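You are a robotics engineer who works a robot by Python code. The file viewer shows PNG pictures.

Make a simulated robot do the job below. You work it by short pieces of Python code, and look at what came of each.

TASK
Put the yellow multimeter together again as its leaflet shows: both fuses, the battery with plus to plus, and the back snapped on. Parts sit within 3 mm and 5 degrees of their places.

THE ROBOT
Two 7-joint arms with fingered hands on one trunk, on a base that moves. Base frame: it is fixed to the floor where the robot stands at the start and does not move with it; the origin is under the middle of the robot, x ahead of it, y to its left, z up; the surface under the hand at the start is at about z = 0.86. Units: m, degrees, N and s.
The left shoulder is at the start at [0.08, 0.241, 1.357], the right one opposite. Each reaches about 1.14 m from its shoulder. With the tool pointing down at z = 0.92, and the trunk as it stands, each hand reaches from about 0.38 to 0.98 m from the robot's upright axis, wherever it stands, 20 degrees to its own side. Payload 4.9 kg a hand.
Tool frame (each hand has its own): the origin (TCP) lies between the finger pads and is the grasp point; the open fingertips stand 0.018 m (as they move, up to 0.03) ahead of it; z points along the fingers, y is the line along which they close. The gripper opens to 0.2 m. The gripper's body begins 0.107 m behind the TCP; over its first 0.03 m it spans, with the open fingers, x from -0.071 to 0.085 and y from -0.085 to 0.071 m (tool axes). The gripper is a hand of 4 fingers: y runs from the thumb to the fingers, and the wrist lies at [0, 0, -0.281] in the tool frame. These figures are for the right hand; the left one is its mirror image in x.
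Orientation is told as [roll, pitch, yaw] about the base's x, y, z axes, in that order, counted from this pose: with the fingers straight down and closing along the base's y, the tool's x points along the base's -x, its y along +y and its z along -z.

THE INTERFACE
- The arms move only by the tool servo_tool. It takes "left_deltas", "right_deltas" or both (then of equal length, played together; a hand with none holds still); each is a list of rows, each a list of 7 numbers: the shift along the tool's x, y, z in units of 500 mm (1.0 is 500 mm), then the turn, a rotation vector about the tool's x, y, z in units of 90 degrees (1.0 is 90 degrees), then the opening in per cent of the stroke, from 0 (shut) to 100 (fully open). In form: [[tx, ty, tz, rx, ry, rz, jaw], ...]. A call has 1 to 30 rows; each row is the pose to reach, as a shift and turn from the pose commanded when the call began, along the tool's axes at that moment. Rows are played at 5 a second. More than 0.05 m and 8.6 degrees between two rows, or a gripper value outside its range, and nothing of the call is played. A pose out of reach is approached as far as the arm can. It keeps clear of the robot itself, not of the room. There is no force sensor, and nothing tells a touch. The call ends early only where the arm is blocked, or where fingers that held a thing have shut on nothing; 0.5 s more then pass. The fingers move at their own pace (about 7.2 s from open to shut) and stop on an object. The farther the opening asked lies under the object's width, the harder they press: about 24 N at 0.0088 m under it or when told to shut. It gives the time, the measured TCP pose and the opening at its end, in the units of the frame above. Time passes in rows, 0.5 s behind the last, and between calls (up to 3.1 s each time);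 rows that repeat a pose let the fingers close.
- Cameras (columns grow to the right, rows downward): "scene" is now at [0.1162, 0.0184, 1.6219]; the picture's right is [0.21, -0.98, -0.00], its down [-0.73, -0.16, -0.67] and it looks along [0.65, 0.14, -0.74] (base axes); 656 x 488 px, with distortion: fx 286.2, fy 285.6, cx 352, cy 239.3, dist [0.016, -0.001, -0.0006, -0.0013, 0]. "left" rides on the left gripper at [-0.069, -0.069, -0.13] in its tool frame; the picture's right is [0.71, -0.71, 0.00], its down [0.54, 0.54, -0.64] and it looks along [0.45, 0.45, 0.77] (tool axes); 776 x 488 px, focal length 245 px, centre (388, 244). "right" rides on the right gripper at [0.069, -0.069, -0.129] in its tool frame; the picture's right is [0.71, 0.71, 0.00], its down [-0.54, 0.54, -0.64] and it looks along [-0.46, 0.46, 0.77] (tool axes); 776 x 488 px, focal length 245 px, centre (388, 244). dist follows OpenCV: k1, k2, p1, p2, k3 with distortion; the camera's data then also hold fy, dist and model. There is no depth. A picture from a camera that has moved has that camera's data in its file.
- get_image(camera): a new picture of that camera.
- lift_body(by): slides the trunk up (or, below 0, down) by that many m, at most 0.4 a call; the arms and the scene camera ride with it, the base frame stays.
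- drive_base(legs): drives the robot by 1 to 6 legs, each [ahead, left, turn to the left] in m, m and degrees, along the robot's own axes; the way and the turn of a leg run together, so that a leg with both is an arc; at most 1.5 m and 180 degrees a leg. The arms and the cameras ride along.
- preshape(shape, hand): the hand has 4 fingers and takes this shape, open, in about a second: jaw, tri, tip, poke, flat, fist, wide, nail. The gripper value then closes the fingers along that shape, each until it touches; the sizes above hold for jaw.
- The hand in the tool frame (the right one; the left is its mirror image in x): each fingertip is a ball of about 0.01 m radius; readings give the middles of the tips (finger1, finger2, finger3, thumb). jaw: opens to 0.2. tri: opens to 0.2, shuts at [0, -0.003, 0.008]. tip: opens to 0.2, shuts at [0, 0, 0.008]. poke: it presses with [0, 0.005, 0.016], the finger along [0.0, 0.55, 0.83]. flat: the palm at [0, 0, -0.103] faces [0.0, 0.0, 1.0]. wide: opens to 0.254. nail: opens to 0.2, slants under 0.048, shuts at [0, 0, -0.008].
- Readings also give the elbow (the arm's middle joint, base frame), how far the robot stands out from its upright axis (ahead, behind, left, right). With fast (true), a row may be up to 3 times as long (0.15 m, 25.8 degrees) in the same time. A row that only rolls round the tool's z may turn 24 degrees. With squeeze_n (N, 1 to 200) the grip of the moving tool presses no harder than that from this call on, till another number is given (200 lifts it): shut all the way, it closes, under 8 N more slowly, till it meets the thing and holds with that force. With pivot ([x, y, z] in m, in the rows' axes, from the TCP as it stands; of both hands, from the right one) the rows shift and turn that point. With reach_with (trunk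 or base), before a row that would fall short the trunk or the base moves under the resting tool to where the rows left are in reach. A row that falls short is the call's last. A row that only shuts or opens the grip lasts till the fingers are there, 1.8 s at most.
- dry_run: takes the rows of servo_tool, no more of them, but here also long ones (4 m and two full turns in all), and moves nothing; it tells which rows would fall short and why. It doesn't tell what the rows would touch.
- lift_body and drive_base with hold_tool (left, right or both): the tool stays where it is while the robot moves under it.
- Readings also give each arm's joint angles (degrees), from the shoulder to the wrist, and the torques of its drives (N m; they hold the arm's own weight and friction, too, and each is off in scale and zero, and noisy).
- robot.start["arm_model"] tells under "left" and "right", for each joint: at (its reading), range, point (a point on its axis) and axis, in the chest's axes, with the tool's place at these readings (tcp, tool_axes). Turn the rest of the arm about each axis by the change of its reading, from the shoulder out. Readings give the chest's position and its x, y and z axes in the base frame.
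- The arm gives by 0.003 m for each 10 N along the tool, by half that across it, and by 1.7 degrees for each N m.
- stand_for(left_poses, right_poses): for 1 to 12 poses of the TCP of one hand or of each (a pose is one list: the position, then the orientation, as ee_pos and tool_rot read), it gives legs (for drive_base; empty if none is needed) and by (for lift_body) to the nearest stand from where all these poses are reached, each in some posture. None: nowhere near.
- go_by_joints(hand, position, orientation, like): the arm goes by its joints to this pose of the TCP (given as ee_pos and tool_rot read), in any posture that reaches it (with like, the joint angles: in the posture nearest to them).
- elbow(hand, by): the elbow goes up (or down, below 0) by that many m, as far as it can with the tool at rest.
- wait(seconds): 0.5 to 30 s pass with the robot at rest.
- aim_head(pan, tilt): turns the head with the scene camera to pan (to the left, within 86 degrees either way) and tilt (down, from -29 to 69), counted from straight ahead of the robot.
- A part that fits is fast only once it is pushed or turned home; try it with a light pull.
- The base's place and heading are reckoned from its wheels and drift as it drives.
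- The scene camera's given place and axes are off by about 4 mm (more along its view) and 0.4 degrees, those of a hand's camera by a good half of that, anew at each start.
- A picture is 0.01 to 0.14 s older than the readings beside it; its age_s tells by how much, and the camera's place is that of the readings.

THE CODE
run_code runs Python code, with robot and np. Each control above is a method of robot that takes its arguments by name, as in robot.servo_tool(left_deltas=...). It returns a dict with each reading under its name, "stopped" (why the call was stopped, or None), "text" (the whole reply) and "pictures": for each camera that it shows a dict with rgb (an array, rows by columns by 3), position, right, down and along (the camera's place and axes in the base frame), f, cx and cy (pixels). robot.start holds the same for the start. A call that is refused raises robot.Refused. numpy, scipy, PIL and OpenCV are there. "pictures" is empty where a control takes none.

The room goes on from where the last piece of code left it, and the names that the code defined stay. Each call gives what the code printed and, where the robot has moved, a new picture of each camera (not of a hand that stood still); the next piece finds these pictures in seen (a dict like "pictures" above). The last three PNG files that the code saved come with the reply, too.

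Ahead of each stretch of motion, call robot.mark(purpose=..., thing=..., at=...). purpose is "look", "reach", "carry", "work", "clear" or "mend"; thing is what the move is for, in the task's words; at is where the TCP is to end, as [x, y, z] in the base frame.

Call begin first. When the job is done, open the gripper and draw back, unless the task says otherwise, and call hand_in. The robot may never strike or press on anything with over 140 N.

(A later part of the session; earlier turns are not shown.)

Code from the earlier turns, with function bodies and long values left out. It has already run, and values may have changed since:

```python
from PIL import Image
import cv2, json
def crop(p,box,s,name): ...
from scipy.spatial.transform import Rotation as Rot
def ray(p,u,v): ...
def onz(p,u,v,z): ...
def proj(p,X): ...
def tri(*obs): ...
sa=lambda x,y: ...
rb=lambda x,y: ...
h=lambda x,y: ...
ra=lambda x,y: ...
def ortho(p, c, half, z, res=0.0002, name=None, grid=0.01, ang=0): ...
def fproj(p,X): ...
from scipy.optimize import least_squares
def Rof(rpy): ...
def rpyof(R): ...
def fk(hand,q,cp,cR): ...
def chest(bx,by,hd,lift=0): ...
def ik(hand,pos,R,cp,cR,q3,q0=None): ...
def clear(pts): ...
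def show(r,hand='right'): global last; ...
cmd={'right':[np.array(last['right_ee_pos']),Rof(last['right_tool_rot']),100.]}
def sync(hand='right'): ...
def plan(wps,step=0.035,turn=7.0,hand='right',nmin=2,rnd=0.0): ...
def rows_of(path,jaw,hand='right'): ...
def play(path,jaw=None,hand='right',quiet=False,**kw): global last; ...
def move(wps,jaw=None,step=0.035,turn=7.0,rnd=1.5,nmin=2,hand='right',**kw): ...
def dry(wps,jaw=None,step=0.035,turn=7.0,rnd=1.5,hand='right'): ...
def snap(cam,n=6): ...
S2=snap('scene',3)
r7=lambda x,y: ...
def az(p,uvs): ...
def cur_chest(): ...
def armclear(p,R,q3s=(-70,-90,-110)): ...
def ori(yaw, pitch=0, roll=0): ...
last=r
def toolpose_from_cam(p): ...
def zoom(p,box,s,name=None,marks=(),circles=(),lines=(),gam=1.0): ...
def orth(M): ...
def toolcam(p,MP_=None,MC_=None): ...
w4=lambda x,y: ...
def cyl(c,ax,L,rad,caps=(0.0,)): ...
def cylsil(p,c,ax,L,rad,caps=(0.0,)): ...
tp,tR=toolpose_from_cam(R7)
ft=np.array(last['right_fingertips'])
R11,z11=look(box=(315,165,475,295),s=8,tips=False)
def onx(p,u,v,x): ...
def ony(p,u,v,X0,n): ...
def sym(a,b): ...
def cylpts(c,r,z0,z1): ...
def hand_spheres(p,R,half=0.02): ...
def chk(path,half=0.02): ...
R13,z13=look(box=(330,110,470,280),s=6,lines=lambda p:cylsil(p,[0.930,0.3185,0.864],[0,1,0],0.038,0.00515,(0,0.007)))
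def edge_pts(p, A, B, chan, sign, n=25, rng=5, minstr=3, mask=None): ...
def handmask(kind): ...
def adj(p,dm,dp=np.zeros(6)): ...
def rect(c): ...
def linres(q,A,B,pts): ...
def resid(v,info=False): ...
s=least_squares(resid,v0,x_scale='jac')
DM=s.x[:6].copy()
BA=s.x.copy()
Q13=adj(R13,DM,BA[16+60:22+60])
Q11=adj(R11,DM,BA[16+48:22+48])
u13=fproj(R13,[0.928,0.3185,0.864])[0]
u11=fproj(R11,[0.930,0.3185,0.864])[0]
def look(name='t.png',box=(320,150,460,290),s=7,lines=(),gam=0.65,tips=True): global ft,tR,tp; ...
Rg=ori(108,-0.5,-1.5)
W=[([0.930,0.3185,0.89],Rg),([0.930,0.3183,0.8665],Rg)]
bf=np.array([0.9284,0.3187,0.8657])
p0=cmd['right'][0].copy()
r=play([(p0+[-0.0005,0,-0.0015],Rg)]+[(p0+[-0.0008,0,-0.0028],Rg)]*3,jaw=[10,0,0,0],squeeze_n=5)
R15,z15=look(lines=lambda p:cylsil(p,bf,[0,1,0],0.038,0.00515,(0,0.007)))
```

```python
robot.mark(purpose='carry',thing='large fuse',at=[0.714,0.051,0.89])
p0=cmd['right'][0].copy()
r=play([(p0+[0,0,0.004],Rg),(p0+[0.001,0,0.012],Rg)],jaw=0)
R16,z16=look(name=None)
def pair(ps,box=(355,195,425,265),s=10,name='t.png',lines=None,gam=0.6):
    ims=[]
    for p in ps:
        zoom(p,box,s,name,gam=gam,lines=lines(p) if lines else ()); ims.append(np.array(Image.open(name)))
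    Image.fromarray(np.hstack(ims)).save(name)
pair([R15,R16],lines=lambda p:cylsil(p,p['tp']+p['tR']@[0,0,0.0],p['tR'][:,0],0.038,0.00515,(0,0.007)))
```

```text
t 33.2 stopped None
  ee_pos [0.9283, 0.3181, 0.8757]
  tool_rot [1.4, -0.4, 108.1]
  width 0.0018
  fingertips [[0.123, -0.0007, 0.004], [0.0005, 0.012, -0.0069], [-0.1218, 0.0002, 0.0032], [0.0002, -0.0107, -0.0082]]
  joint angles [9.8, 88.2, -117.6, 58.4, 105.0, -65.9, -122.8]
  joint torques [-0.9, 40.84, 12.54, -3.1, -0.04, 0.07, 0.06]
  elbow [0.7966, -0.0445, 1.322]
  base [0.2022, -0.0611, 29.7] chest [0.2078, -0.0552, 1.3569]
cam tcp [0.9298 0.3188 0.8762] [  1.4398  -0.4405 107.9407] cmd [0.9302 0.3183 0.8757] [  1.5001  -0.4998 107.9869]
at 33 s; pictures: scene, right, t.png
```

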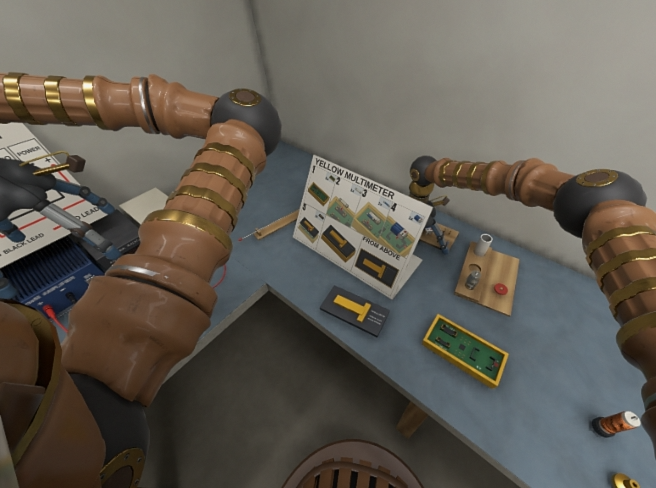

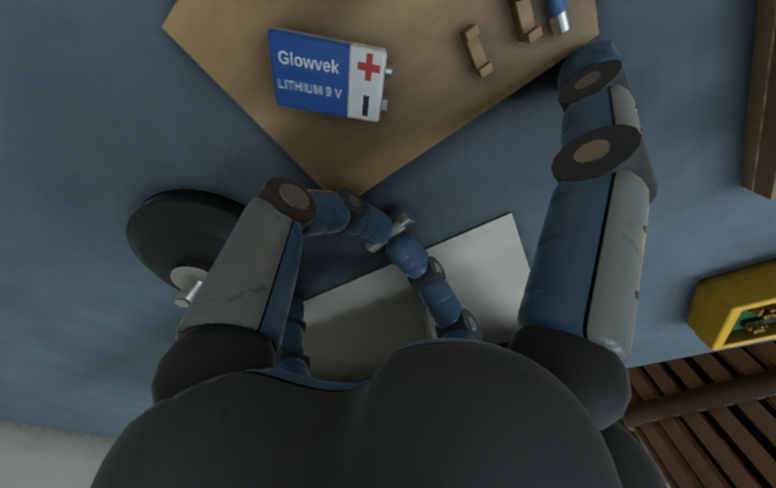

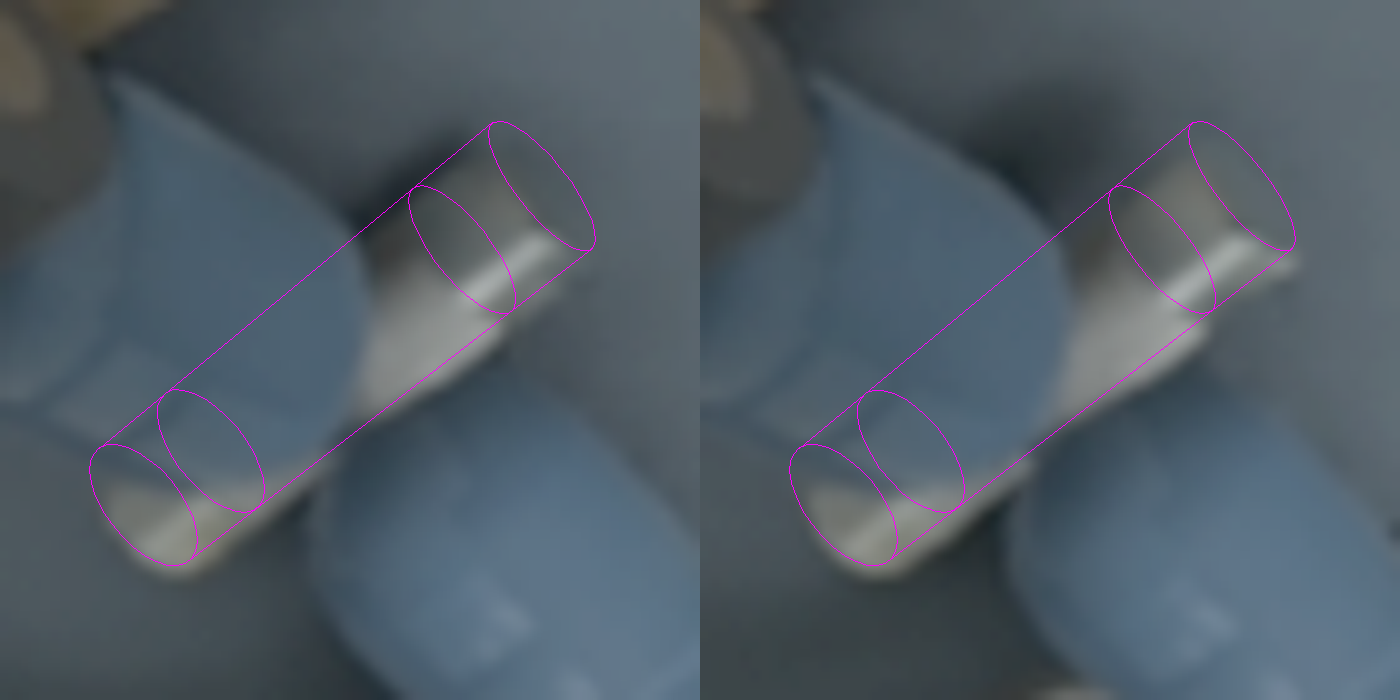

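```python
def tips():
    r=robot.dry_run(right_deltas=[[0,0,0,0,0,0,cmd['right'][2]]]); F=np.array(r['right fingertips at the last pose, as now bent (base frame)'])
    return (F-(F[1]+F[3])/2)@cmd['right'][1]
print(tips())
s2=lambda x,y:(410+x/10-.5,300+y/10-.5)
cs=np.array([onz(S2,*s2(*uv),0.887) for uv in [(281,136),(990,540),(876,858),(131,398)]]); print(cs,cs.mean(0),np.degrees(np.arctan2(*(cs[0]+cs[3]-cs[1]-cs[2])[1::-1])))
print([np.linalg.norm(cs[i]-cs[i-1]) for i in range(4)])
Rp=ori(96.4,0,0)
W=[([0.935,0.316,0.925],Rg),([0.975,0.27,0.99],Rg),([0.955,0.13,0.995],ori(102)),([0.90,0.045,0.995],Rp),([0.77,0.04,0.975],Rp),([0.716,0.046,0.94],Rp)]
path=plan(W,0.03,6,rnd=1.2); print(len(path),chk(path,0.012))
for i in (2,4,6,8,10,12,len(path)-1): armclear(*path[i],(-115,))
dry(W,step=0.03,rnd=1.2)
```

```text
[[ 0.1228 -0.0009  0.0099]
 [ 0.0001  0.0111  0.0003]
 [-0.1223 -0.0006  0.0111]
 [-0.0001 -0.0111 -0.0003]]
[[ 0.74    0.0915  0.887 ]
 [ 0.7617 -0.0991  0.887 ]
 [ 0.6705 -0.1083  0.887 ]
 [ 0.6479  0.0819  0.887 ]] [ 0.705  -0.0085  0.887 ] 96.63582755147833
[np.float64(0.09265360060057708), np.float64(0.19183083861969008), np.float64(0.09169963657449239), np.float64(0.19152817852459625)]
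21 {'face': (0.0356, 16), 'strut': (0.0148, 0), 'mount': (0.0143, 0), 'tube': (0.0305, 4), 'plug': (0.0421, 14), 'wall': (0.0731, 5)}
[  13.   92. -115.   60.  107.  -70. -124.] 0.0 elbow [ 0.81 -0.06  1.36] axis clearance 0.137
[  17.   96. -115.   63.  109.  -71. -126.] 0.0 elbow [ 0.82 -0.09  1.39] axis clearance 0.178
[  23.   99. -115.   73.  108.  -69. -122.] 0.0 elbow [ 0.83 -0.14  1.41] axis clearance 0.187
[  31.  101. -115.   83.  105.  -67. -117.] 0.0 elbow [ 0.83 -0.2   1.43] axis clearance 0.195
[  38.  103. -115.   93.  103.  -65. -111.] 0.0 elbow [ 0.83 -0.25  1.44] axis clearance 0.213
[  44.  105. -115.  103.  101.  -63. -105.] 0.0 elbow [ 0.82 -0.3   1.46] axis clearance 0.235
[  45.   97. -115.  129.   79.  -66.  -72.] 0.0 elbow [ 0.83 -0.31  1.39] axis clearance 0.256
every row is in reach
right fingertips at the last pose, as now bent (base frame): [[0.729, -0.076, 0.938], [0.703, 0.045, 0.948], [0.701, 0.167, 0.938], [0.726, 0.047, 0.949]]
at 33 s; pictures: scene
```

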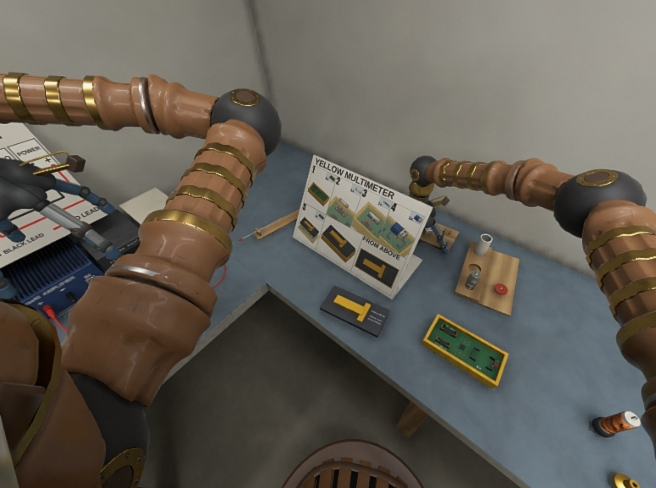

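```python
W=[([0.935,0.316,0.925],Rg),([0.975,0.27,0.995],Rg),([0.955,0.13,1.0],ori(102)),([0.90,0.045,0.995],Rp),([0.80,0.04,0.985],Rp),([0.73,0.044,0.955],Rp)]
r=move(W,jaw=0,step=0.03,turn=6,rnd=1.2)
R17,z17=look(box=(320,60,560,260),s=5.5,tips=False,gam=0.75); S17=snap('scene',1)
```

```text
t 38.2 stopped None
  ee_pos [0.7291, 0.0462, 0.9556]
  tool_rot [0.0, 0.2, 96.5]
  width 0.0017
  fingertips [[0.1217, -0.0003, 0.004], [0.0005, 0.012, -0.0069], [-0.1212, 0.0002, 0.005], [0.0002, -0.0107, -0.0082]]
  joint angles [42.2, 106.9, -119.2, 129.0, 85.1, -57.1, -72.8]
  joint torques [-0.42, 27.2, 11.77, -0.52, -0.03, 0.02, 0.08]
  elbow [0.8195, -0.289, 1.4639]
  base [0.2022, -0.0611, 29.7] chest [0.2071, -0.0555, 1.3557]
cam tcp [0.7282 0.0467 0.9557] [-0.0039  0.2398 96.4264] cmd [0.73  0.044 0.955] [ 0.   0.  96.4]
at 38 s; pictures: scene, right, t.png
```

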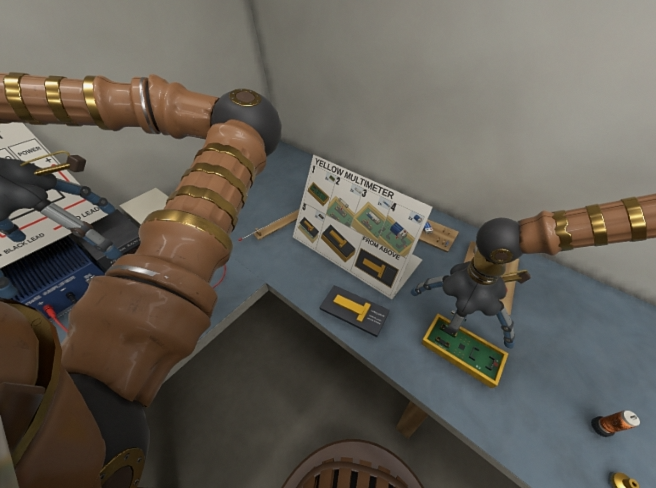

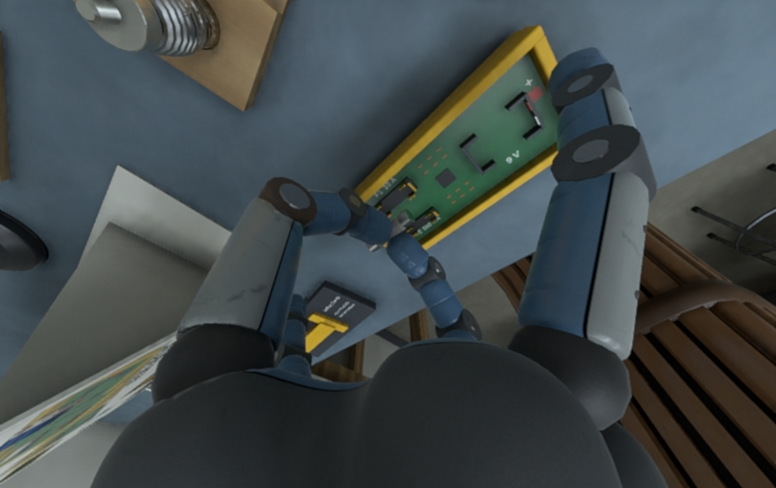

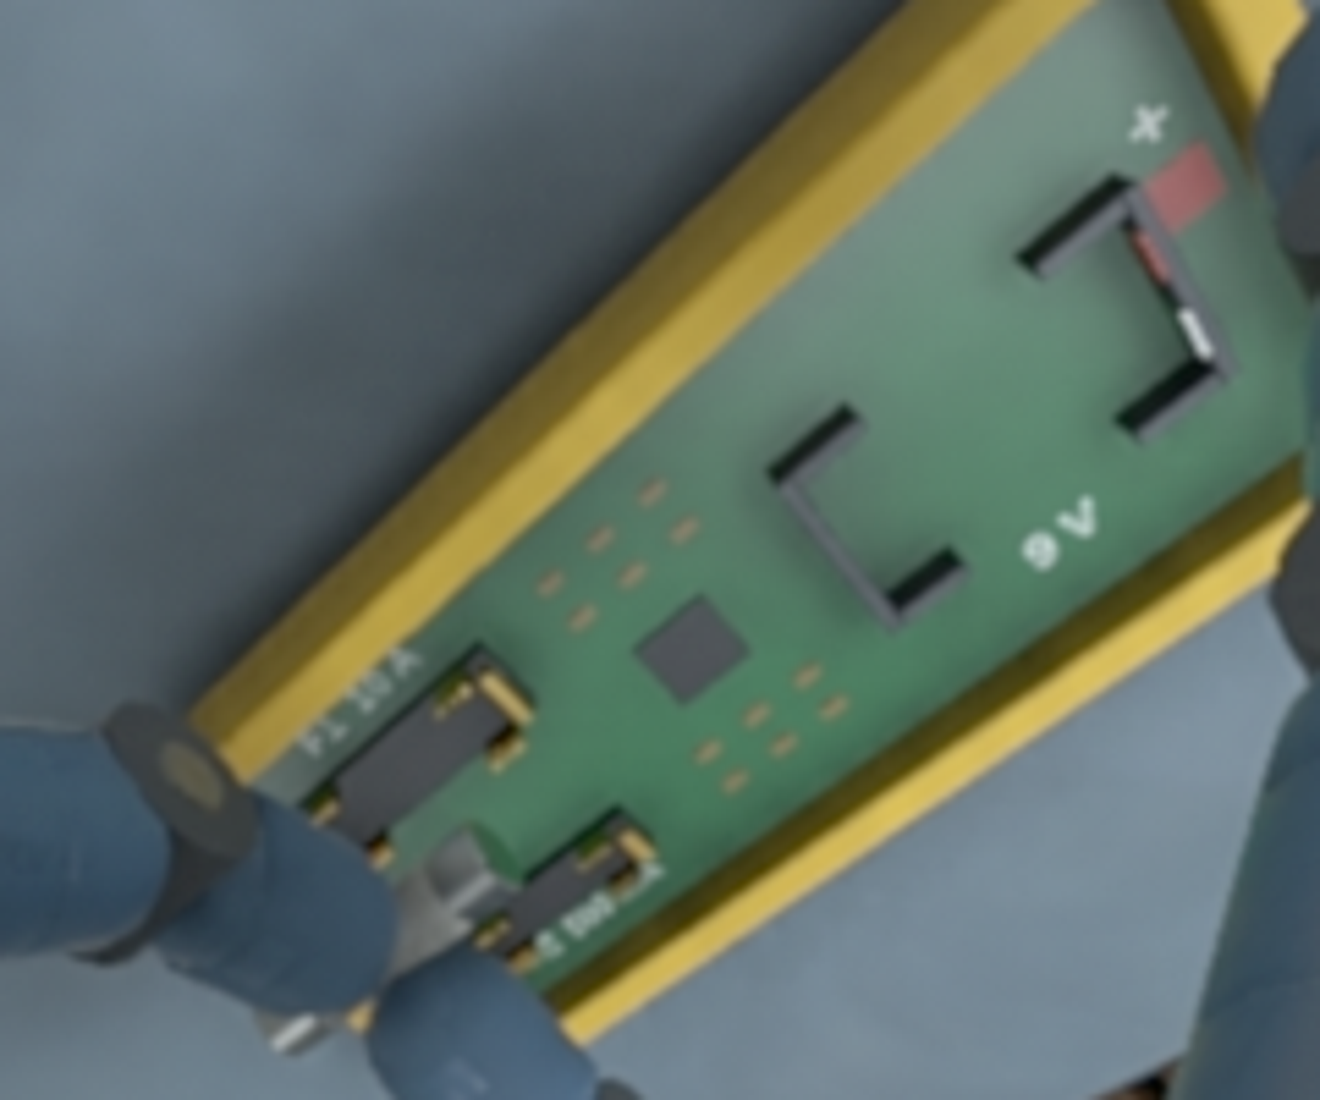

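```python
h17=zoom(R17,(365,165,450,245),14,'a.png',gam=0.65)
h13=zoom(Q13,(650,205,776,320),10,'b.png',gam=0.6)
e17=zoom(R17,(450,15,570,185),7,'c.png',gam=0.7)
```

```text
at 38 s; pictures: a.png, b.png, c.png
```

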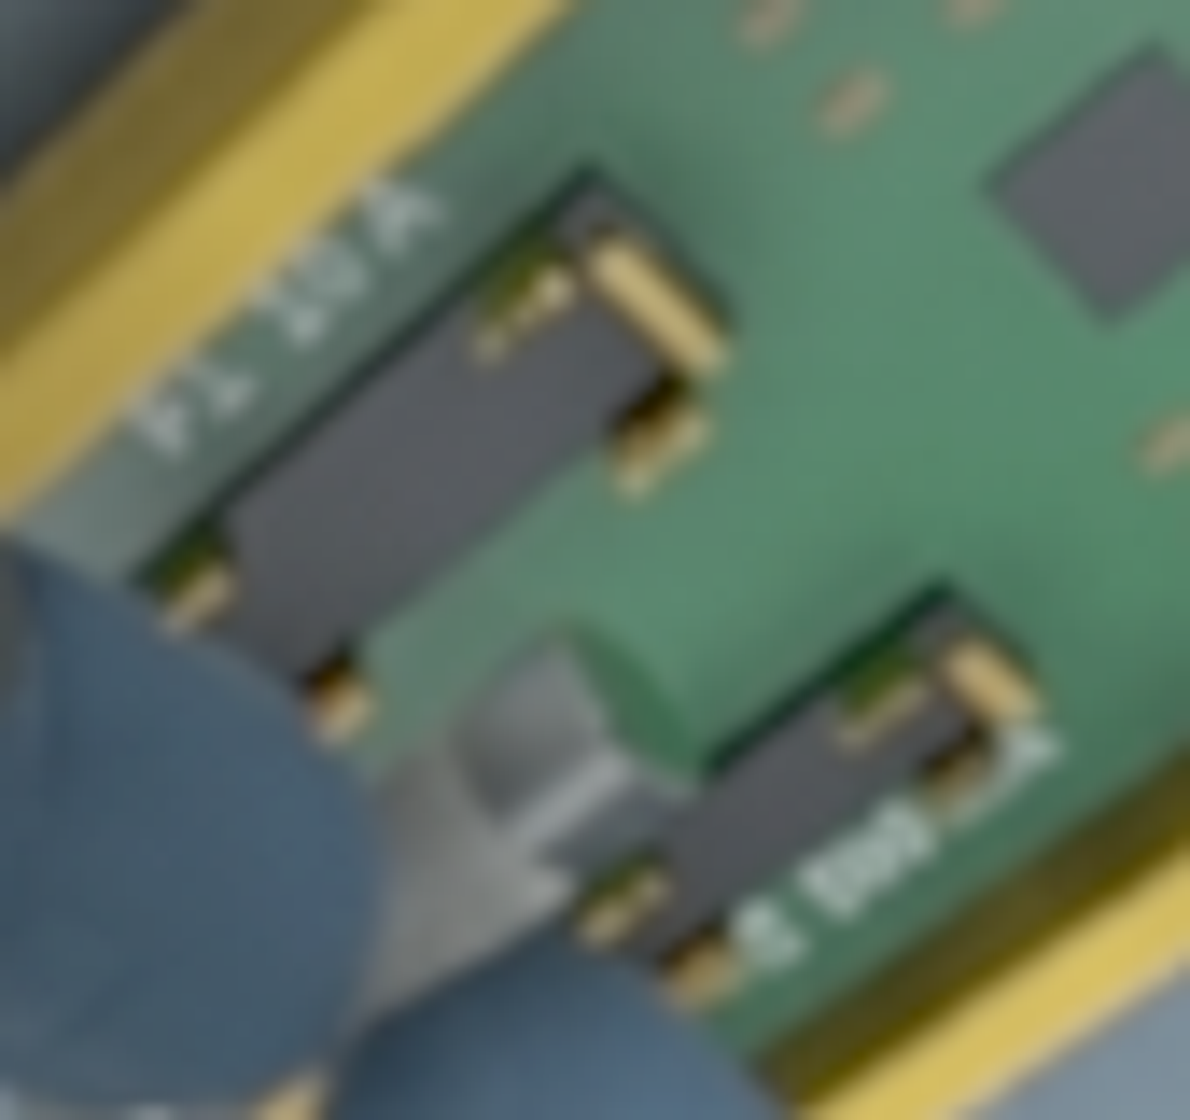

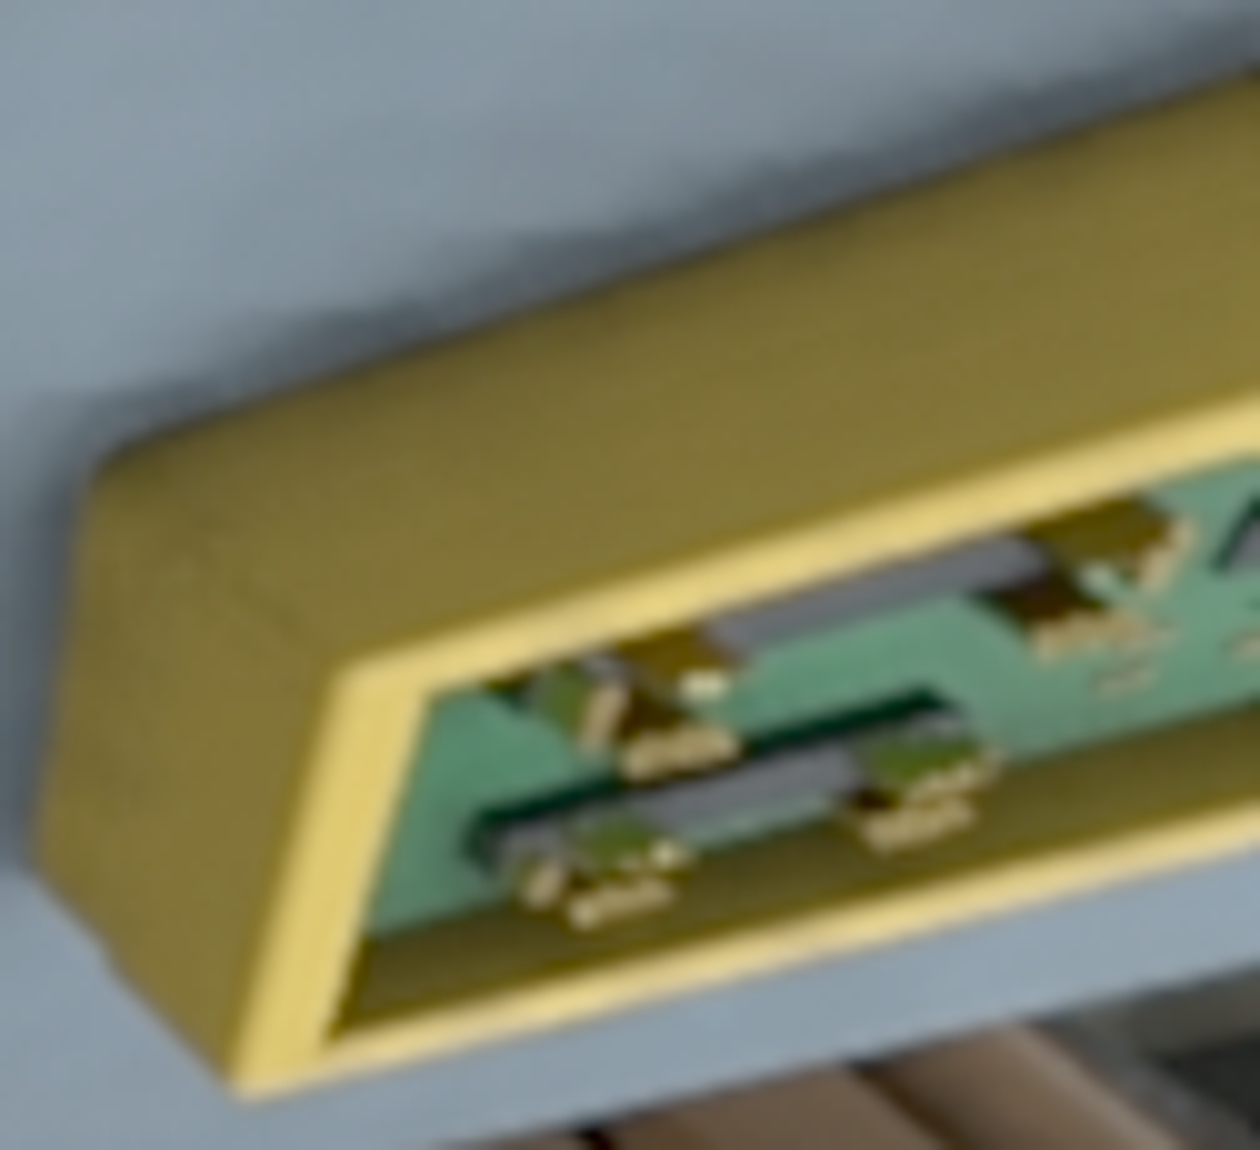

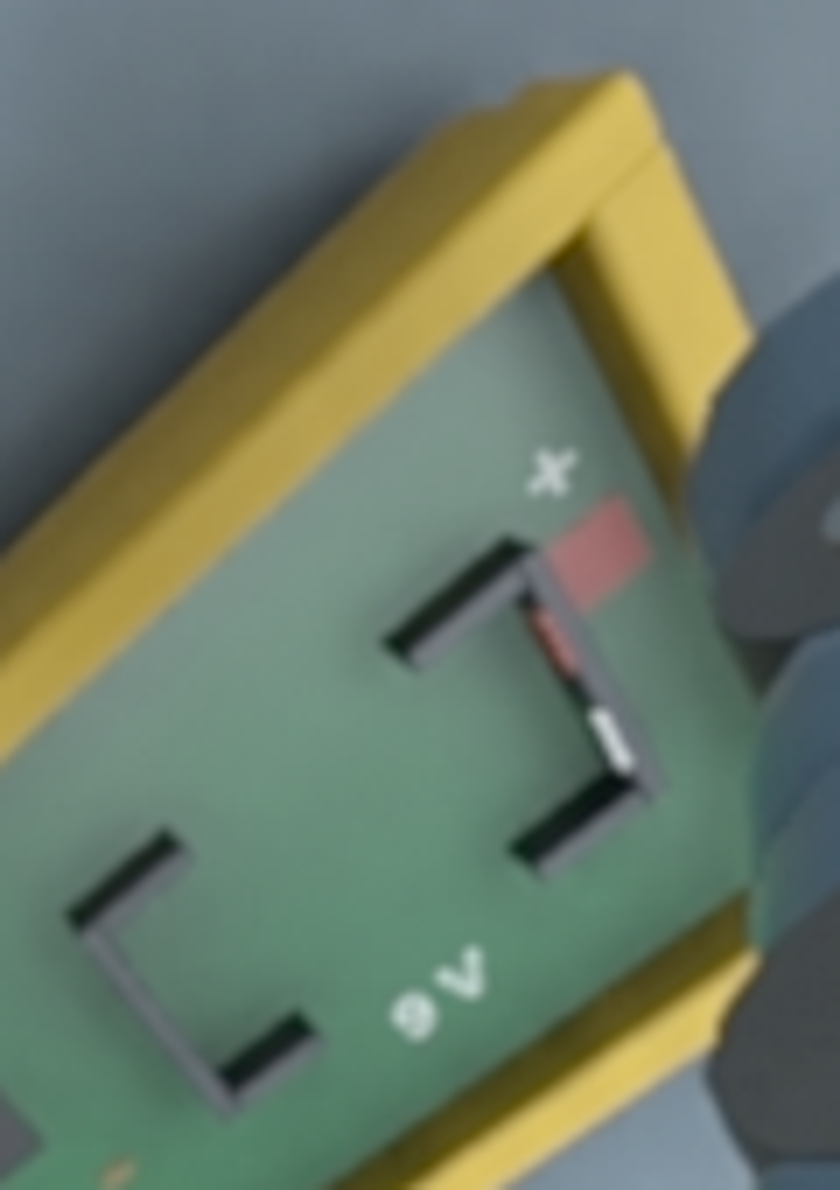

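```python
def MF(x,y,a,z=0.8605):
    R=Rot.from_euler('z',a-180,degrees=True).as_matrix()   # u toward battery end, v far side
    return np.array([x,y,z]),R
def toM(F,X): return (np.array(X)-F[0])@F[1]
def frM(F,X): return np.array(X)@F[1].T+F[0]
def mres(v,info=False):
    F=MF(*v[:4]); L,W,t,H,Pz=v[4:9]; a,b=L/2,W/2
    qa=adj(R13,DM,BA[76:82]+v[9:15]); qb=adj(R17['raw'],DM,v[15:21])
    out=[v[9:12]/0.0005,v[12:15]/np.radians(0.15),v[15:18]/0.0007,v[18:21]/np.radians(0.1),[(v[3]-0.8605)/0.001]]
    pt=lambda q,X,uv:(fproj(q,frM(F,X))[0]-uv)/0.5
    ln=lambda q,A,B,uvs:linres(q,frM(F,A),frM(F,B),np.array(uvs))/0.4
    lu=lambda q,y,z,uvs:ln(q,[-1,y,z],[1,y,z],uvs); lv=lambda q,x,z,uvs:ln(q,[x,-1,z],[x,1,z],uvs)
    out+=[pt(qa,[-a,b,H],h13(333,665)),pt(qa,[-a,-b,H],h13(228,1105)),pt(qa,[-a+t,b-t,H],h13(432,692)),pt(qa,[-a+t,t-b,H],h13(322,1048)),
      lu(qa,t-b,Pz,[h13(365,938),h13(1260,705)]),lu(qa,t-b,H,[h13(1260,815)]),lu(qa,-b,H,[h13(1260,853)]),lu(qa,b,H,[h13(1260,385)]),lu(qa,b-t,H,[h13(1260,452)]),lu(qa,b-.001,0,[h13(120,452),h13(1260,68)]),
      pt(qb,[a,b,H],e17(628,64)),pt(qb,[a-t,b-t,H],e17(589,223)),lu(qb,b,H,[e17(0,665),h17(0,365)]),lu(qb,b-t,H,[e17(0,768),h17(0,535)]),
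      lu(qb,t-b,H,[e17(750,950),h17(800,1110)]),lu(qb,-b,H,[z17(1270,575),z17(585,1045)]),lu(qb,t-b,Pz,[e17(745,888),h17(745,1065)]),
      lv(qb,a,H,[e17(752,330)]),lv(qb,a-t,H,[e17(690,445)]),lv(qb,a-t,Pz,[e17(548,268),e17(685,540)]),lu(qb,b-.001,0,[e17(440,128),h17(0,190)])]
    if info: return F,qa,qb
    return np.concatenate(out)
s=least_squares(mres,np.r_[0.705,-0.008,96.5,0.8605,0.19,0.09,0.008,0.03,0.02,np.zeros(12)],x_scale='jac'); print(s.x[:9],s.fun.round(1))
F,qa,qb=mres(s.x,True)
for n,a,b in [('F1 stop R',(1166,552),(658,305)),('F1 RN',(1085,638),(663,462)),('F1 LF',(700,685),(200,598)),('F2 stop R',(985,768),(995,685)),('F2 RF',(940,783),(885,715)),('F2 RN',(918,828),(975,800)),('F2 LF',(640,865),(625,910)),('F2 LN',(620,902),(712,990)),('F2 base',(950,708),(958,595)),('F2 base foot',(925,683),(940,570))]:
    X,e=tri((qa,*h13(*a)),(qb,*h17(*b))); print(n,toM(F,X)*1e3,e)
def mortho(p,F,c,half,w,res,name,grid=0.005,gam=0.7):
    q=dict(p); q['rgb']=(255*(p['rgb']/255.)**gam).astype(np.uint8); C=frM(F,[c[0],c[1],w])
    return ortho(q,C[:2],(half[1],half[0]),C[2],res,name,grid,ang=np.degrees(np.arctan2(F[1][1,1],F[1][0,1])))
mortho(qb,F,(0,0),(0.1,0.05),0.029,0.00014,'a.png',0.01)
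```

```text
[ 0.6981 -0.003  96.1922  0.8608  0.1889  0.0928  0.008   0.0307  0.0199] [ 0.1  0.  -0.4  1.  -1.4 -0.1 -0.1 -0.   0.3 -0.   0.3  0.1  0.3  1.
  1.3 -0.1  0.  -0.5 -1.1 -0.1  0.8 -0.5  0.5  0.2  1.5 -3.2  1.8  1.5
 -0.3  1.6 -1.8 -1.8  1.   0.4  0.1  0.8  0.7 -0.1 -1.8 -0.1  0.8  0.2
  0.5  0.   1.4 -1.2  0.4 -0.8 -2. ]
F1 stop R [-30.2477  20.8898  30.41  ] [0.0013, 0.0013]
F1 RN [-36.3564  13.7104  33.0308] [0.0015, 0.0015]
F1 LF [-65.7668  26.5219  32.5099] [0.0004, 0.0004]
F2 stop R [-33.0332 -17.6906  28.8027] [0.0012, 0.0012]
F2 RF [-39.2727 -12.9644  31.046 ] [0.0011, 0.0011]
F2 RN [-39.0165 -22.6539  31.0406] [0.0014, 0.0014]
F2 LF [-62.9395 -12.9084  31.1967] [0.001, 0.001]
F2 LN [-62.8944 -22.4833  30.8647] [0.0015, 0.0015]
F2 base [-32.1349 -13.6753  23.4711] [0.0008, 0.0008]
F2 base foot [-32.3341 -12.5205  20.96  ] [0.001, 0.001]
at 38 s; pictures: a.png
```

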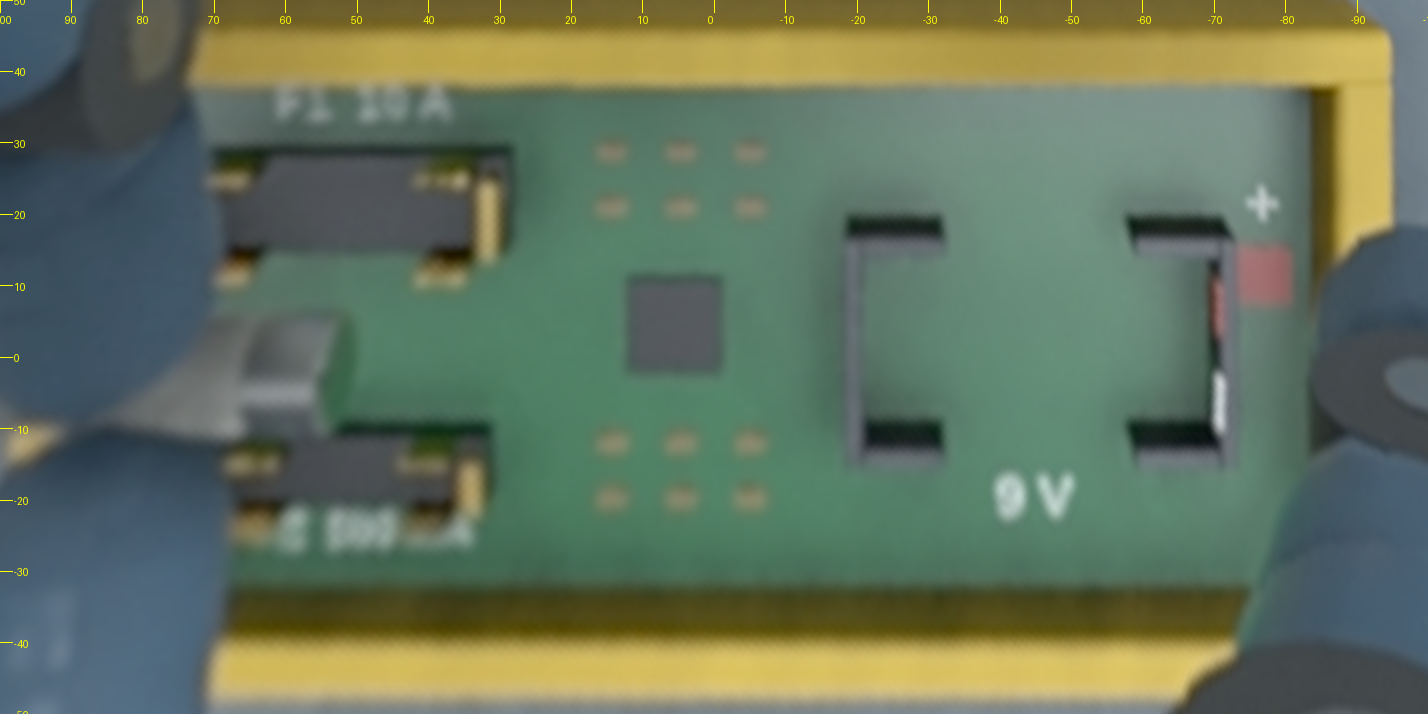

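```python
def goto(target,R,q,off=(0,0,0),**kw):
    # put the tool point off at target, correcting by the view q (its fitted tool pose against the pose then commanded)
    return target-R@np.array(off)+(q['cmd'][0]-q['tp'])
qb['cmd']=R17['cmd']; print(qb['tp'])
Rp=ori(96.2,1.5,3)
p=goto(frM(F,[-0.0515,0.0197,0.046]),Rp,qb,(-0.0003,0.0008,0)); print(p)
r=move([(p+[0,0,0.012],Rp),(p,Rp)],jaw=0,step=0.014)
def box(F,u0,u1,v0,v1,w): return [frM(F,[[u0,v0,w],[u1,v0,w],[u1,v1,w],[u0,v1,w],[u0,v0,w]])]
def meter_lines(F): return box(F,-.0945,.0945,-.046,.046,.0305)+box(F,-.0865,.0865,-.038,.038,.0305)
R18,z18=look(box=(320,80,580,290),s=5,tips=False,gam=0.75,lines=meter_lines(F))
```

```text
[0.7281 0.0467 0.9559]
[0.7148 0.0475 0.906 ]
t 39.5 stopped None
  ee_pos [0.7122, 0.0489, 0.9072]
  tool_rot [-3.0, 1.7, 96.2]
  width 0.0017
  fingertips [[0.1217, -0.0003, 0.004], [0.0005, 0.012, -0.0069], [-0.1212, 0.0002, 0.005], [0.0002, -0.0107, -0.0082]]
  joint angles [37.5, 102.7, -124.4, 129.2, 74.8, -58.3, -63.5]
  joint torques [0.5, 28.0, 12.02, 1.98, -0.36, 0.08, 0.09]
  elbow [0.8315, -0.2543, 1.4297]
  base [0.2022, -0.061, 29.7] chest [0.2072, -0.0551, 1.3555]
cam tcp [0.7137 0.0485 0.9066] [-3.0253  1.7109 96.2679] cmd [0.7148 0.0475 0.906 ] [-3.001   1.4979 96.1215]
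at 40 s; pictures: scene, right, t.png
```

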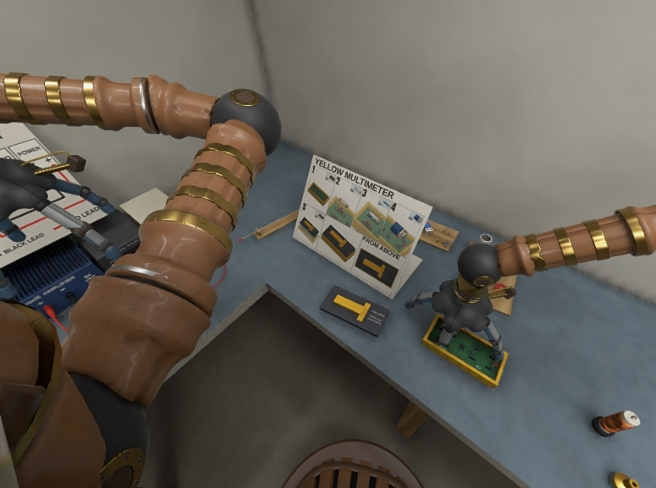

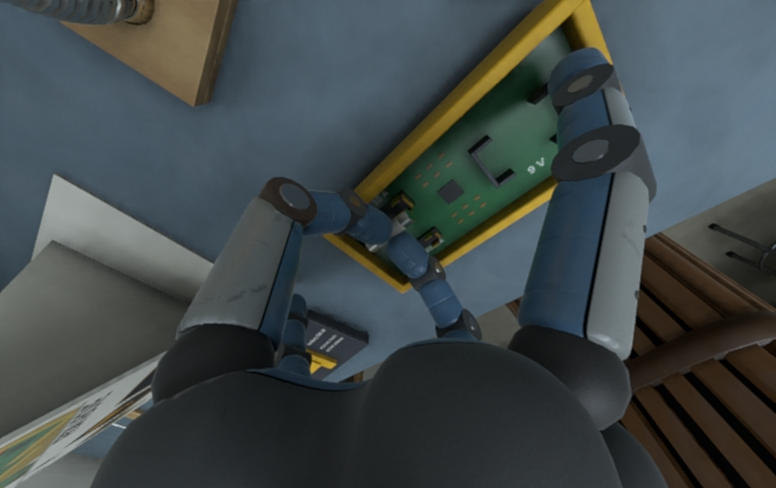

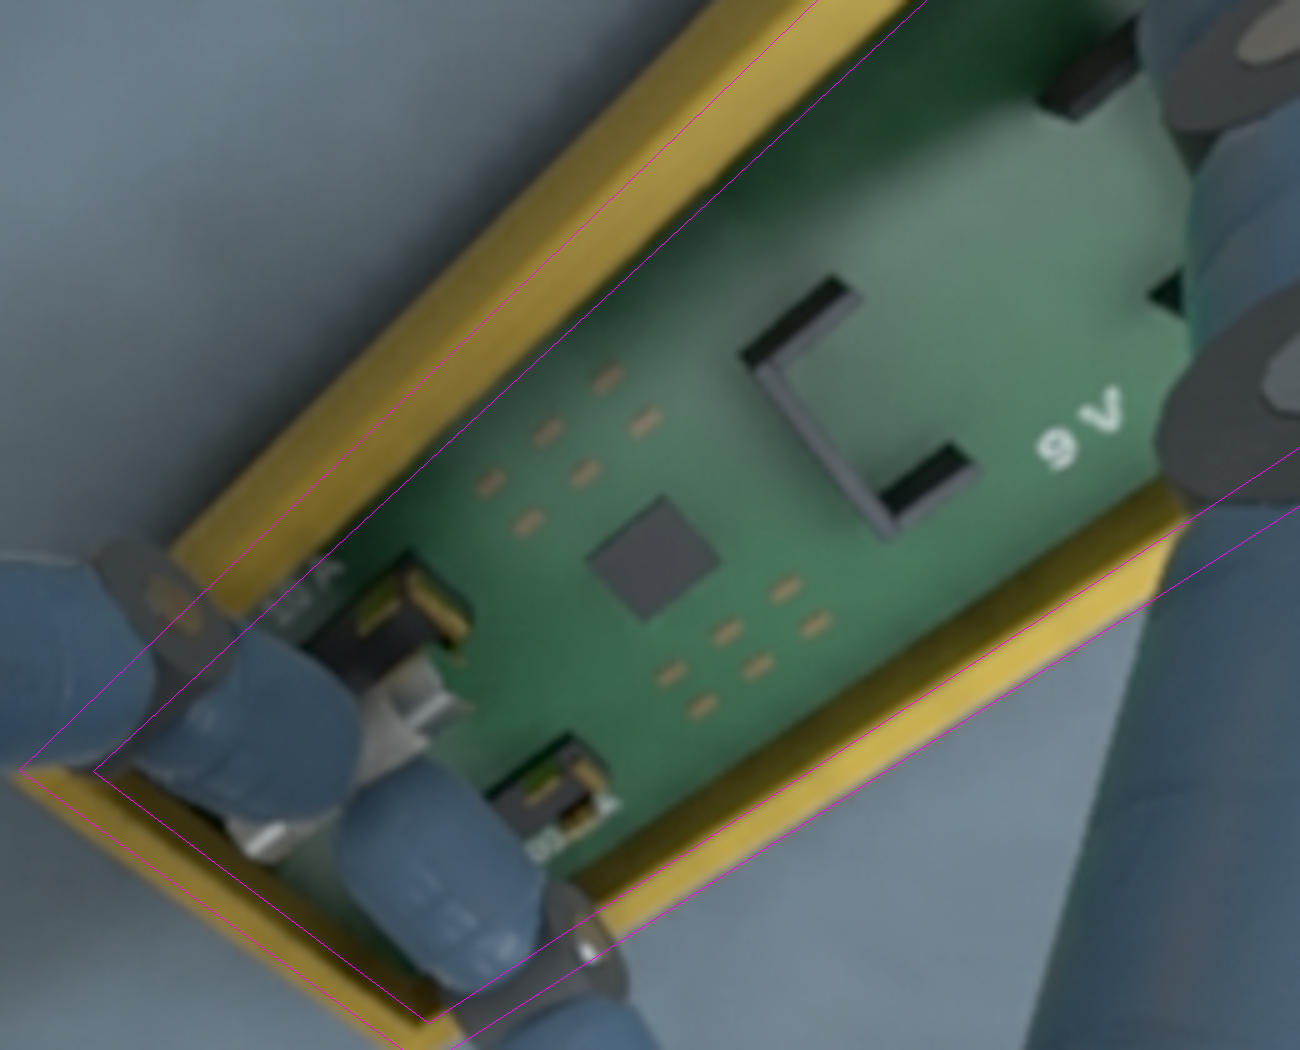

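```python
def blob(p,uv,rad=4):
    img=p['rgb'].astype(float); c=(img[...,0]-img[...,1])/(img.sum(2)/3+10); uv=np.array(uv,float)
    for it in range(4):
        x0,y0=int(round(uv[0])),int(round(uv[1])); Y,X=np.mgrid[y0-6:y0+7,x0-6:x0+7]; w=c[Y,X]; d=np.hypot(X-uv[0],Y-uv[1])
        bg=np.percentile(w,30); w=np.clip(w-bg-0.35*(w[d<2.5].max()-bg),0,None)*(d<rad); uv=np.array([(w*X).sum(),(w*Y).sum()])/w.sum()
    return uv
pad17=[blob(R17,z17(*a)) for a in [(549,583),(599,540),(652,491),(582,618),(631,575),(684,529),(708,751),(756,714),(807,676),(734,781),(782,745),(834,708)]]
pad18=[blob(R18,z18(*a)) for a in [(490,483),(547,431),(607,378),(527,522),(584,472),(645,421),(671,673),(727,631),(785,588),(703,707),(758,666),(816,625)]]
def rim_edges(q,F,L,W,H,t=0.008,kind='n'):
    m=handmask(kind); a,b=L/2,W/2; ch=[1,0,-1]; ch2=[1,-0.6,0]; br=[.5,.5,0]
    spec=[('far in',lambda a,b,t,H,P:([-a+t,b-t,H],[a-t,b-t,H]),ch2,1),('near out',lambda a,b,t,H,P:([-a,-b,H],[a,-b,H]),ch,1),('near in',lambda a,b,t,H,P:([-a+t,t-b,H],[a-t,t-b,H]),br,-1),
      ('far out',lambda a,b,t,H,P:([-a,b,H],[a,b,H]),br,-1),('left out',lambda a,b,t,H,P:([-a,b,H],[-a,-b,H]),ch,1),('left in',lambda a,b,t,H,P:([t-a,b-t,H],[t-a,t-b,H]),br,-1),
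      ('right out',lambda a,b,t,H,P:([a,-b,H],[a,b,H]),ch,1),('right in',lambda a,b,t,H,P:([a-t,t-b,H],[a-t,b-t,H]),br,-1),('near pcb',lambda a,b,t,H,P:([-a+t,t-b,P],[a-t,t-b,P]),[-.6,1,0],1)]
    return [(n,f,edge_pts(q,*frM(F,f(a,b,t,H,0.02)),c,sg,n=40,rng=3,minstr=2.5,mask=m)) for n,f,c,sg in spec]
def handmask(kind):
    m=np.zeros((488,776),np.uint8); m[335:]=1
    cv2.fillPoly(m,[np.array([(510,340),(548,160),(545,70),(575,40),(620,0),(735,0),(725,180),(650,370)])],1)
    cv2.fillPoly(m,[np.array([(160,340),(215,165),(260,150),(350,165),(392,205),(430,230),(495,330),(425,335),(385,262),(330,245),(305,260),(300,340)])],1)
    return m
E17=rim_edges(qb,F,0.189,0.0925,0.0305); E18=rim_edges(R18,F,0.190,0.0925,0.0305); print([len(e[2]) for e in E17],[len(e[2]) for e in E18])
def res2(v,fix=None,info=False):
    F=MF(*v[:4]); L,W,t,Pz=v[4:8]; H=0.030; u0,du,v1,v2,v3,v4=v[8:14]
    pads=np.array([[u0+k*du,vv,Pz] for vv in (v1,v2,v3,v4) for k in range(3)])
    qs=[adj(R17['raw'],DM,v[14:20]),adj(R18['raw'],DM,v[20:26])]
    out=[v[14:17]/0.0006,v[17:20]/np.radians(0.12),v[20:23]/0.0006,v[23:26]/np.radians(0.12)]
    if fix: out.append([(L-fix)/0.00005])
    for q,Ed,pd in zip(qs,(E17,E18),(pad17,pad18)):
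        out.append(((fproj(q,frM(F,pads))-np.array(pd))/0.25).ravel())
        for n,f,pts in Ed:
            rr=linres(q,*frM(F,f(L/2,W/2,t,H,Pz)),pts); out.append(np.sign(rr)*np.sqrt(2*np.log1p((rr/0.6)**2/2)))
            if info and len(rr): print(n,np.median(rr).round(2),end='; ')
    if info: return F,qs,pads
    return np.concatenate(out)
v0=np.r_[0.6981,-0.003,96.2,0.861,0.19,0.092,0.008,0.02,-0.016,0.01,0.025,0.017,-0.017,-0.025,np.zeros(12)]
for fix in (None,0.190):
    s=least_squares(res2,v0,x_scale='jac',args=(fix,)); print('\n',s.x[:4],s.x[4:14]*1e3,s.x[14:17]*1e3,s.x[20:23]*1e3,s.cost)
F,(q17,q18),PADS=res2(s.x,info=True); MDIM=s.x[4:8].copy(); q18['cmd']=R18['cmd']
print('tcp in meter',toM(F,q18['tp'])*1e3)
h18=zoom(q18,(370,180,450,260),14,'a.png',gam=0.55)
```

```text
[35, 28, 32, 34, 0, 0, 9, 8, 33] [31, 18, 21, 30, 32, 16, 4, 3, 23]

 [ 0.6989 -0.0017 96.1321  0.8621] [190.3113  91.9173   7.5844  18.5425 -14.5911  10.134   25.0461  16.9204
 -17.4889 -25.6328] [ 0.398  -0.1833 -0.2286] [-0.3979  0.1833  0.2287] 11.197935175930066

 [ 0.699  -0.0018 96.132   0.8624] [190.0001  91.7686   7.572   18.5609 -14.5696  10.1175  25.0055  16.893
 -17.4607 -25.5914] [ 0.3812 -0.1809 -0.2588] [-0.3811  0.1809  0.2589] 11.201861302777596
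far in -0.12; near out 0.02; near in -0.03; far out 0.1; right out -0.04; right in 0.06; near pcb -0.01; far in 0.18; near out -0.05; near in 0.04; far out -0.2; left out -0.0; left in -0.01; right out -0.34; right in 0.51; near pcb 0.01; tcp in meter [-48.6391  19.6222  44.5021]
at 40 s; pictures: a.png
```

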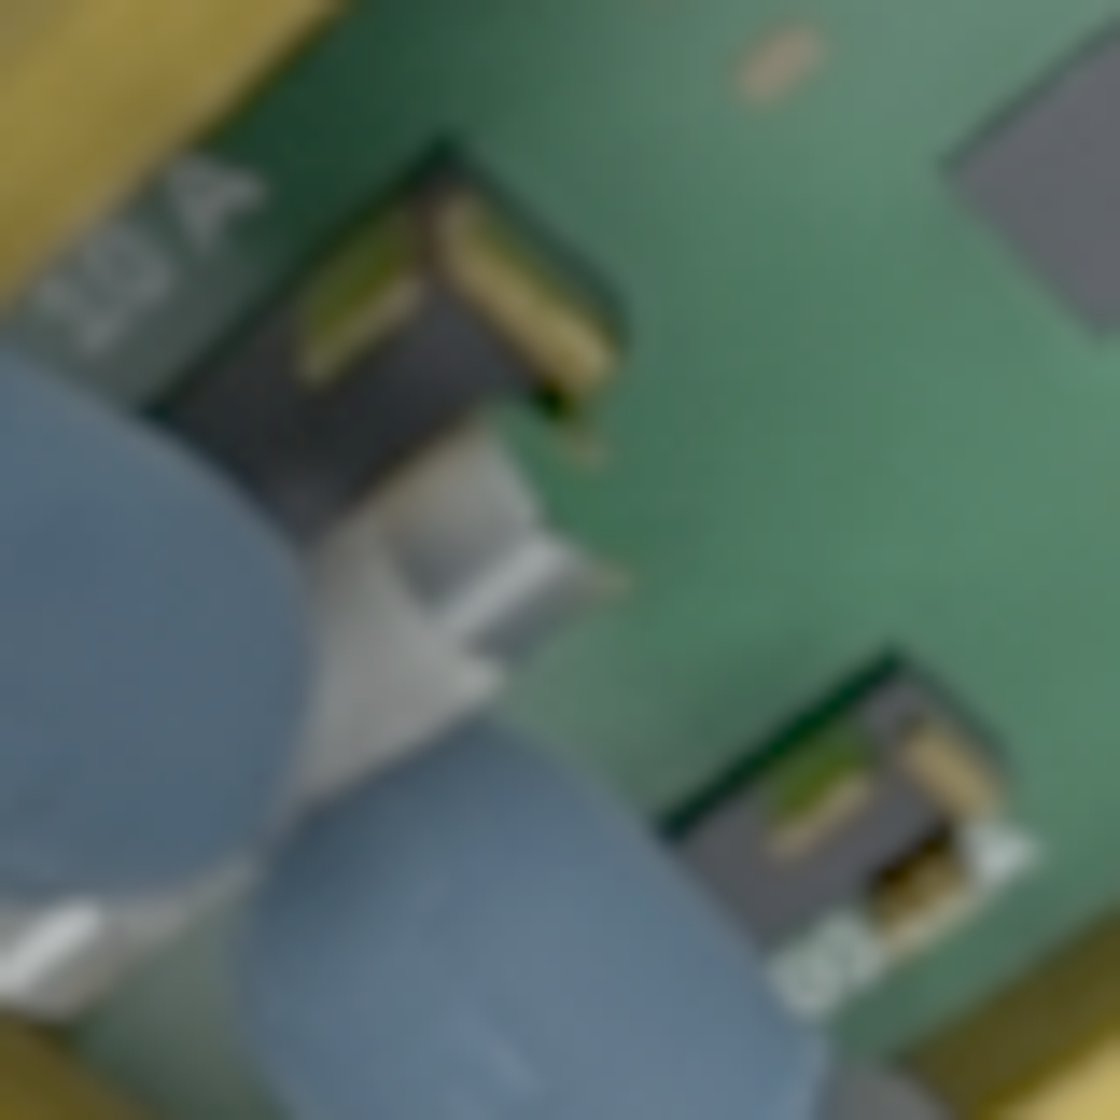

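```python
L,W,t,Pz=MDIM; H=0.03; a,b=L/2,W/2
def r13(v):
    qa=adj(R13,DM,BA[76:82]+v)
    pt=lambda q,X,uv:(fproj(q,frM(F,X))[0]-uv)/0.5
    lu=lambda q,y,z,uvs:linres(q,frM(F,[-1,y,z]),frM(F,[1,y,z]),np.array(uvs))/0.3
    return np.concatenate([v[:3]/0.001,v[3:]/np.radians(0.25),pt(qa,[-a,b,H],h13(333,665)),pt(qa,[-a,-b,H],h13(228,1105)),pt(qa,[-a+t,b-t,H],h13(432,692)),pt(qa,[-a+t,t-b,H],h13(322,1048)),
      lu(qa,t-b,Pz,[h13(365,938),h13(1260,705)]),lu(qa,t-b,H,[h13(1260,815)]),lu(qa,-b,H,[h13(1260,853)]),lu(qa,b,H,[h13(1260,385)]),lu(qa,b-t,H,[h13(1260,452)])])
s=least_squares(r13,np.zeros(6),x_scale='jac'); qa=adj(R13,DM,BA[76:82]+s.x); print(s.fun.round(1))
for n,a_,b_,c_ in [('F1 stop R',(1166,552),(658,305),(520,318)),('F1 RF',None,(520,318),(362,330)),('F1 RN',(1085,638),(663,462),None),('F1 LF',(700,685),(200,598),None),('F1 foot',None,(590,155),(445,130)),('F2 stop R',(985,768),(995,685),(955,775)),('F2 RF',(940,783),(885,715),(822,818)),('F2 RN',(918,828),(975,800),(930,918)),('F2 LF',(640,865),(625,910),None),('F2 LN',(620,902),(712,990),None),('F2 base',(950,708),(958,595),(910,668)),('F2 base foot',(925,683),(940,570),(895,640))]:
    ob=[(q,*f(*uv)) for q,f,uv in [(qa,h13,a_),(q17,h17,b_),(q18,h18,c_)] if uv]
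    X,e=tri(*ob); print(n,toM(F,X)*1e3,e)
mortho(q17,F,(-0.05,0),(0.03,0.033),0.031,0.00006,'a.png',0.005)
def held(q,c,yaw=0,pit=0,L=0.038,rad=0.00515):
    return cylsil(q,q['tp']+q['tR']@np.array(c),q['tR']@[1,np.radians(yaw),np.radians(pit)],L,rad,(0,0.007))
pair([q17,q18],box=(358,198,422,260),s=11,lines=lambda q:held(q,[-0.0002,0.0009,0],0.7))
```

```text
[-1.   0.   0.7  0.9 -1.7 -0.6  1.   1.3  0.7  0.1 -1.2 -1.3 -0.1  1.4
  0.5  1.7 -1.   1.2 -4.4  2.9]
F1 stop R [-29.9852  19.6593  28.6159] [0.0005, 0.0003, 0.0005]
F1 RF [-37.9539  23.0711  24.4993] [0.0001, 0.0001]
F1 RN [-35.8141  12.3132  30.9544] [0.0005, 0.0005]
F1 LF [-65.2354  25.2199  30.5494] [0.0005, 0.0005]
F1 foot [-27.4389  28.1073  24.3507] [0.0001, 0.0001]
F2 stop R [-32.5719 -19.0633  26.5876] [0.0003, 0.0003, 0.0002]
F2 RF [-38.8015 -14.4918  28.8658] [0.0003, 0.0002, 0.0002]
F2 RN [-38.6468 -24.1045  28.8871] [0.0007, 0.0005, 0.0003]
F2 LF [-62.4352 -14.3601  28.989 ] [0.0001, 0.0001]
F2 LN [-62.395  -23.9845  28.5973] [0.0007, 0.0007]
F2 base [-31.6363 -15.025   21.271 ] [0.0001, 0.0001, 0.0001]
F2 base foot [-31.7909 -14.1243  18.747 ] [0.0002, 0.0001, 0.0002]
at 40 s; pictures: a.png, t.png
```

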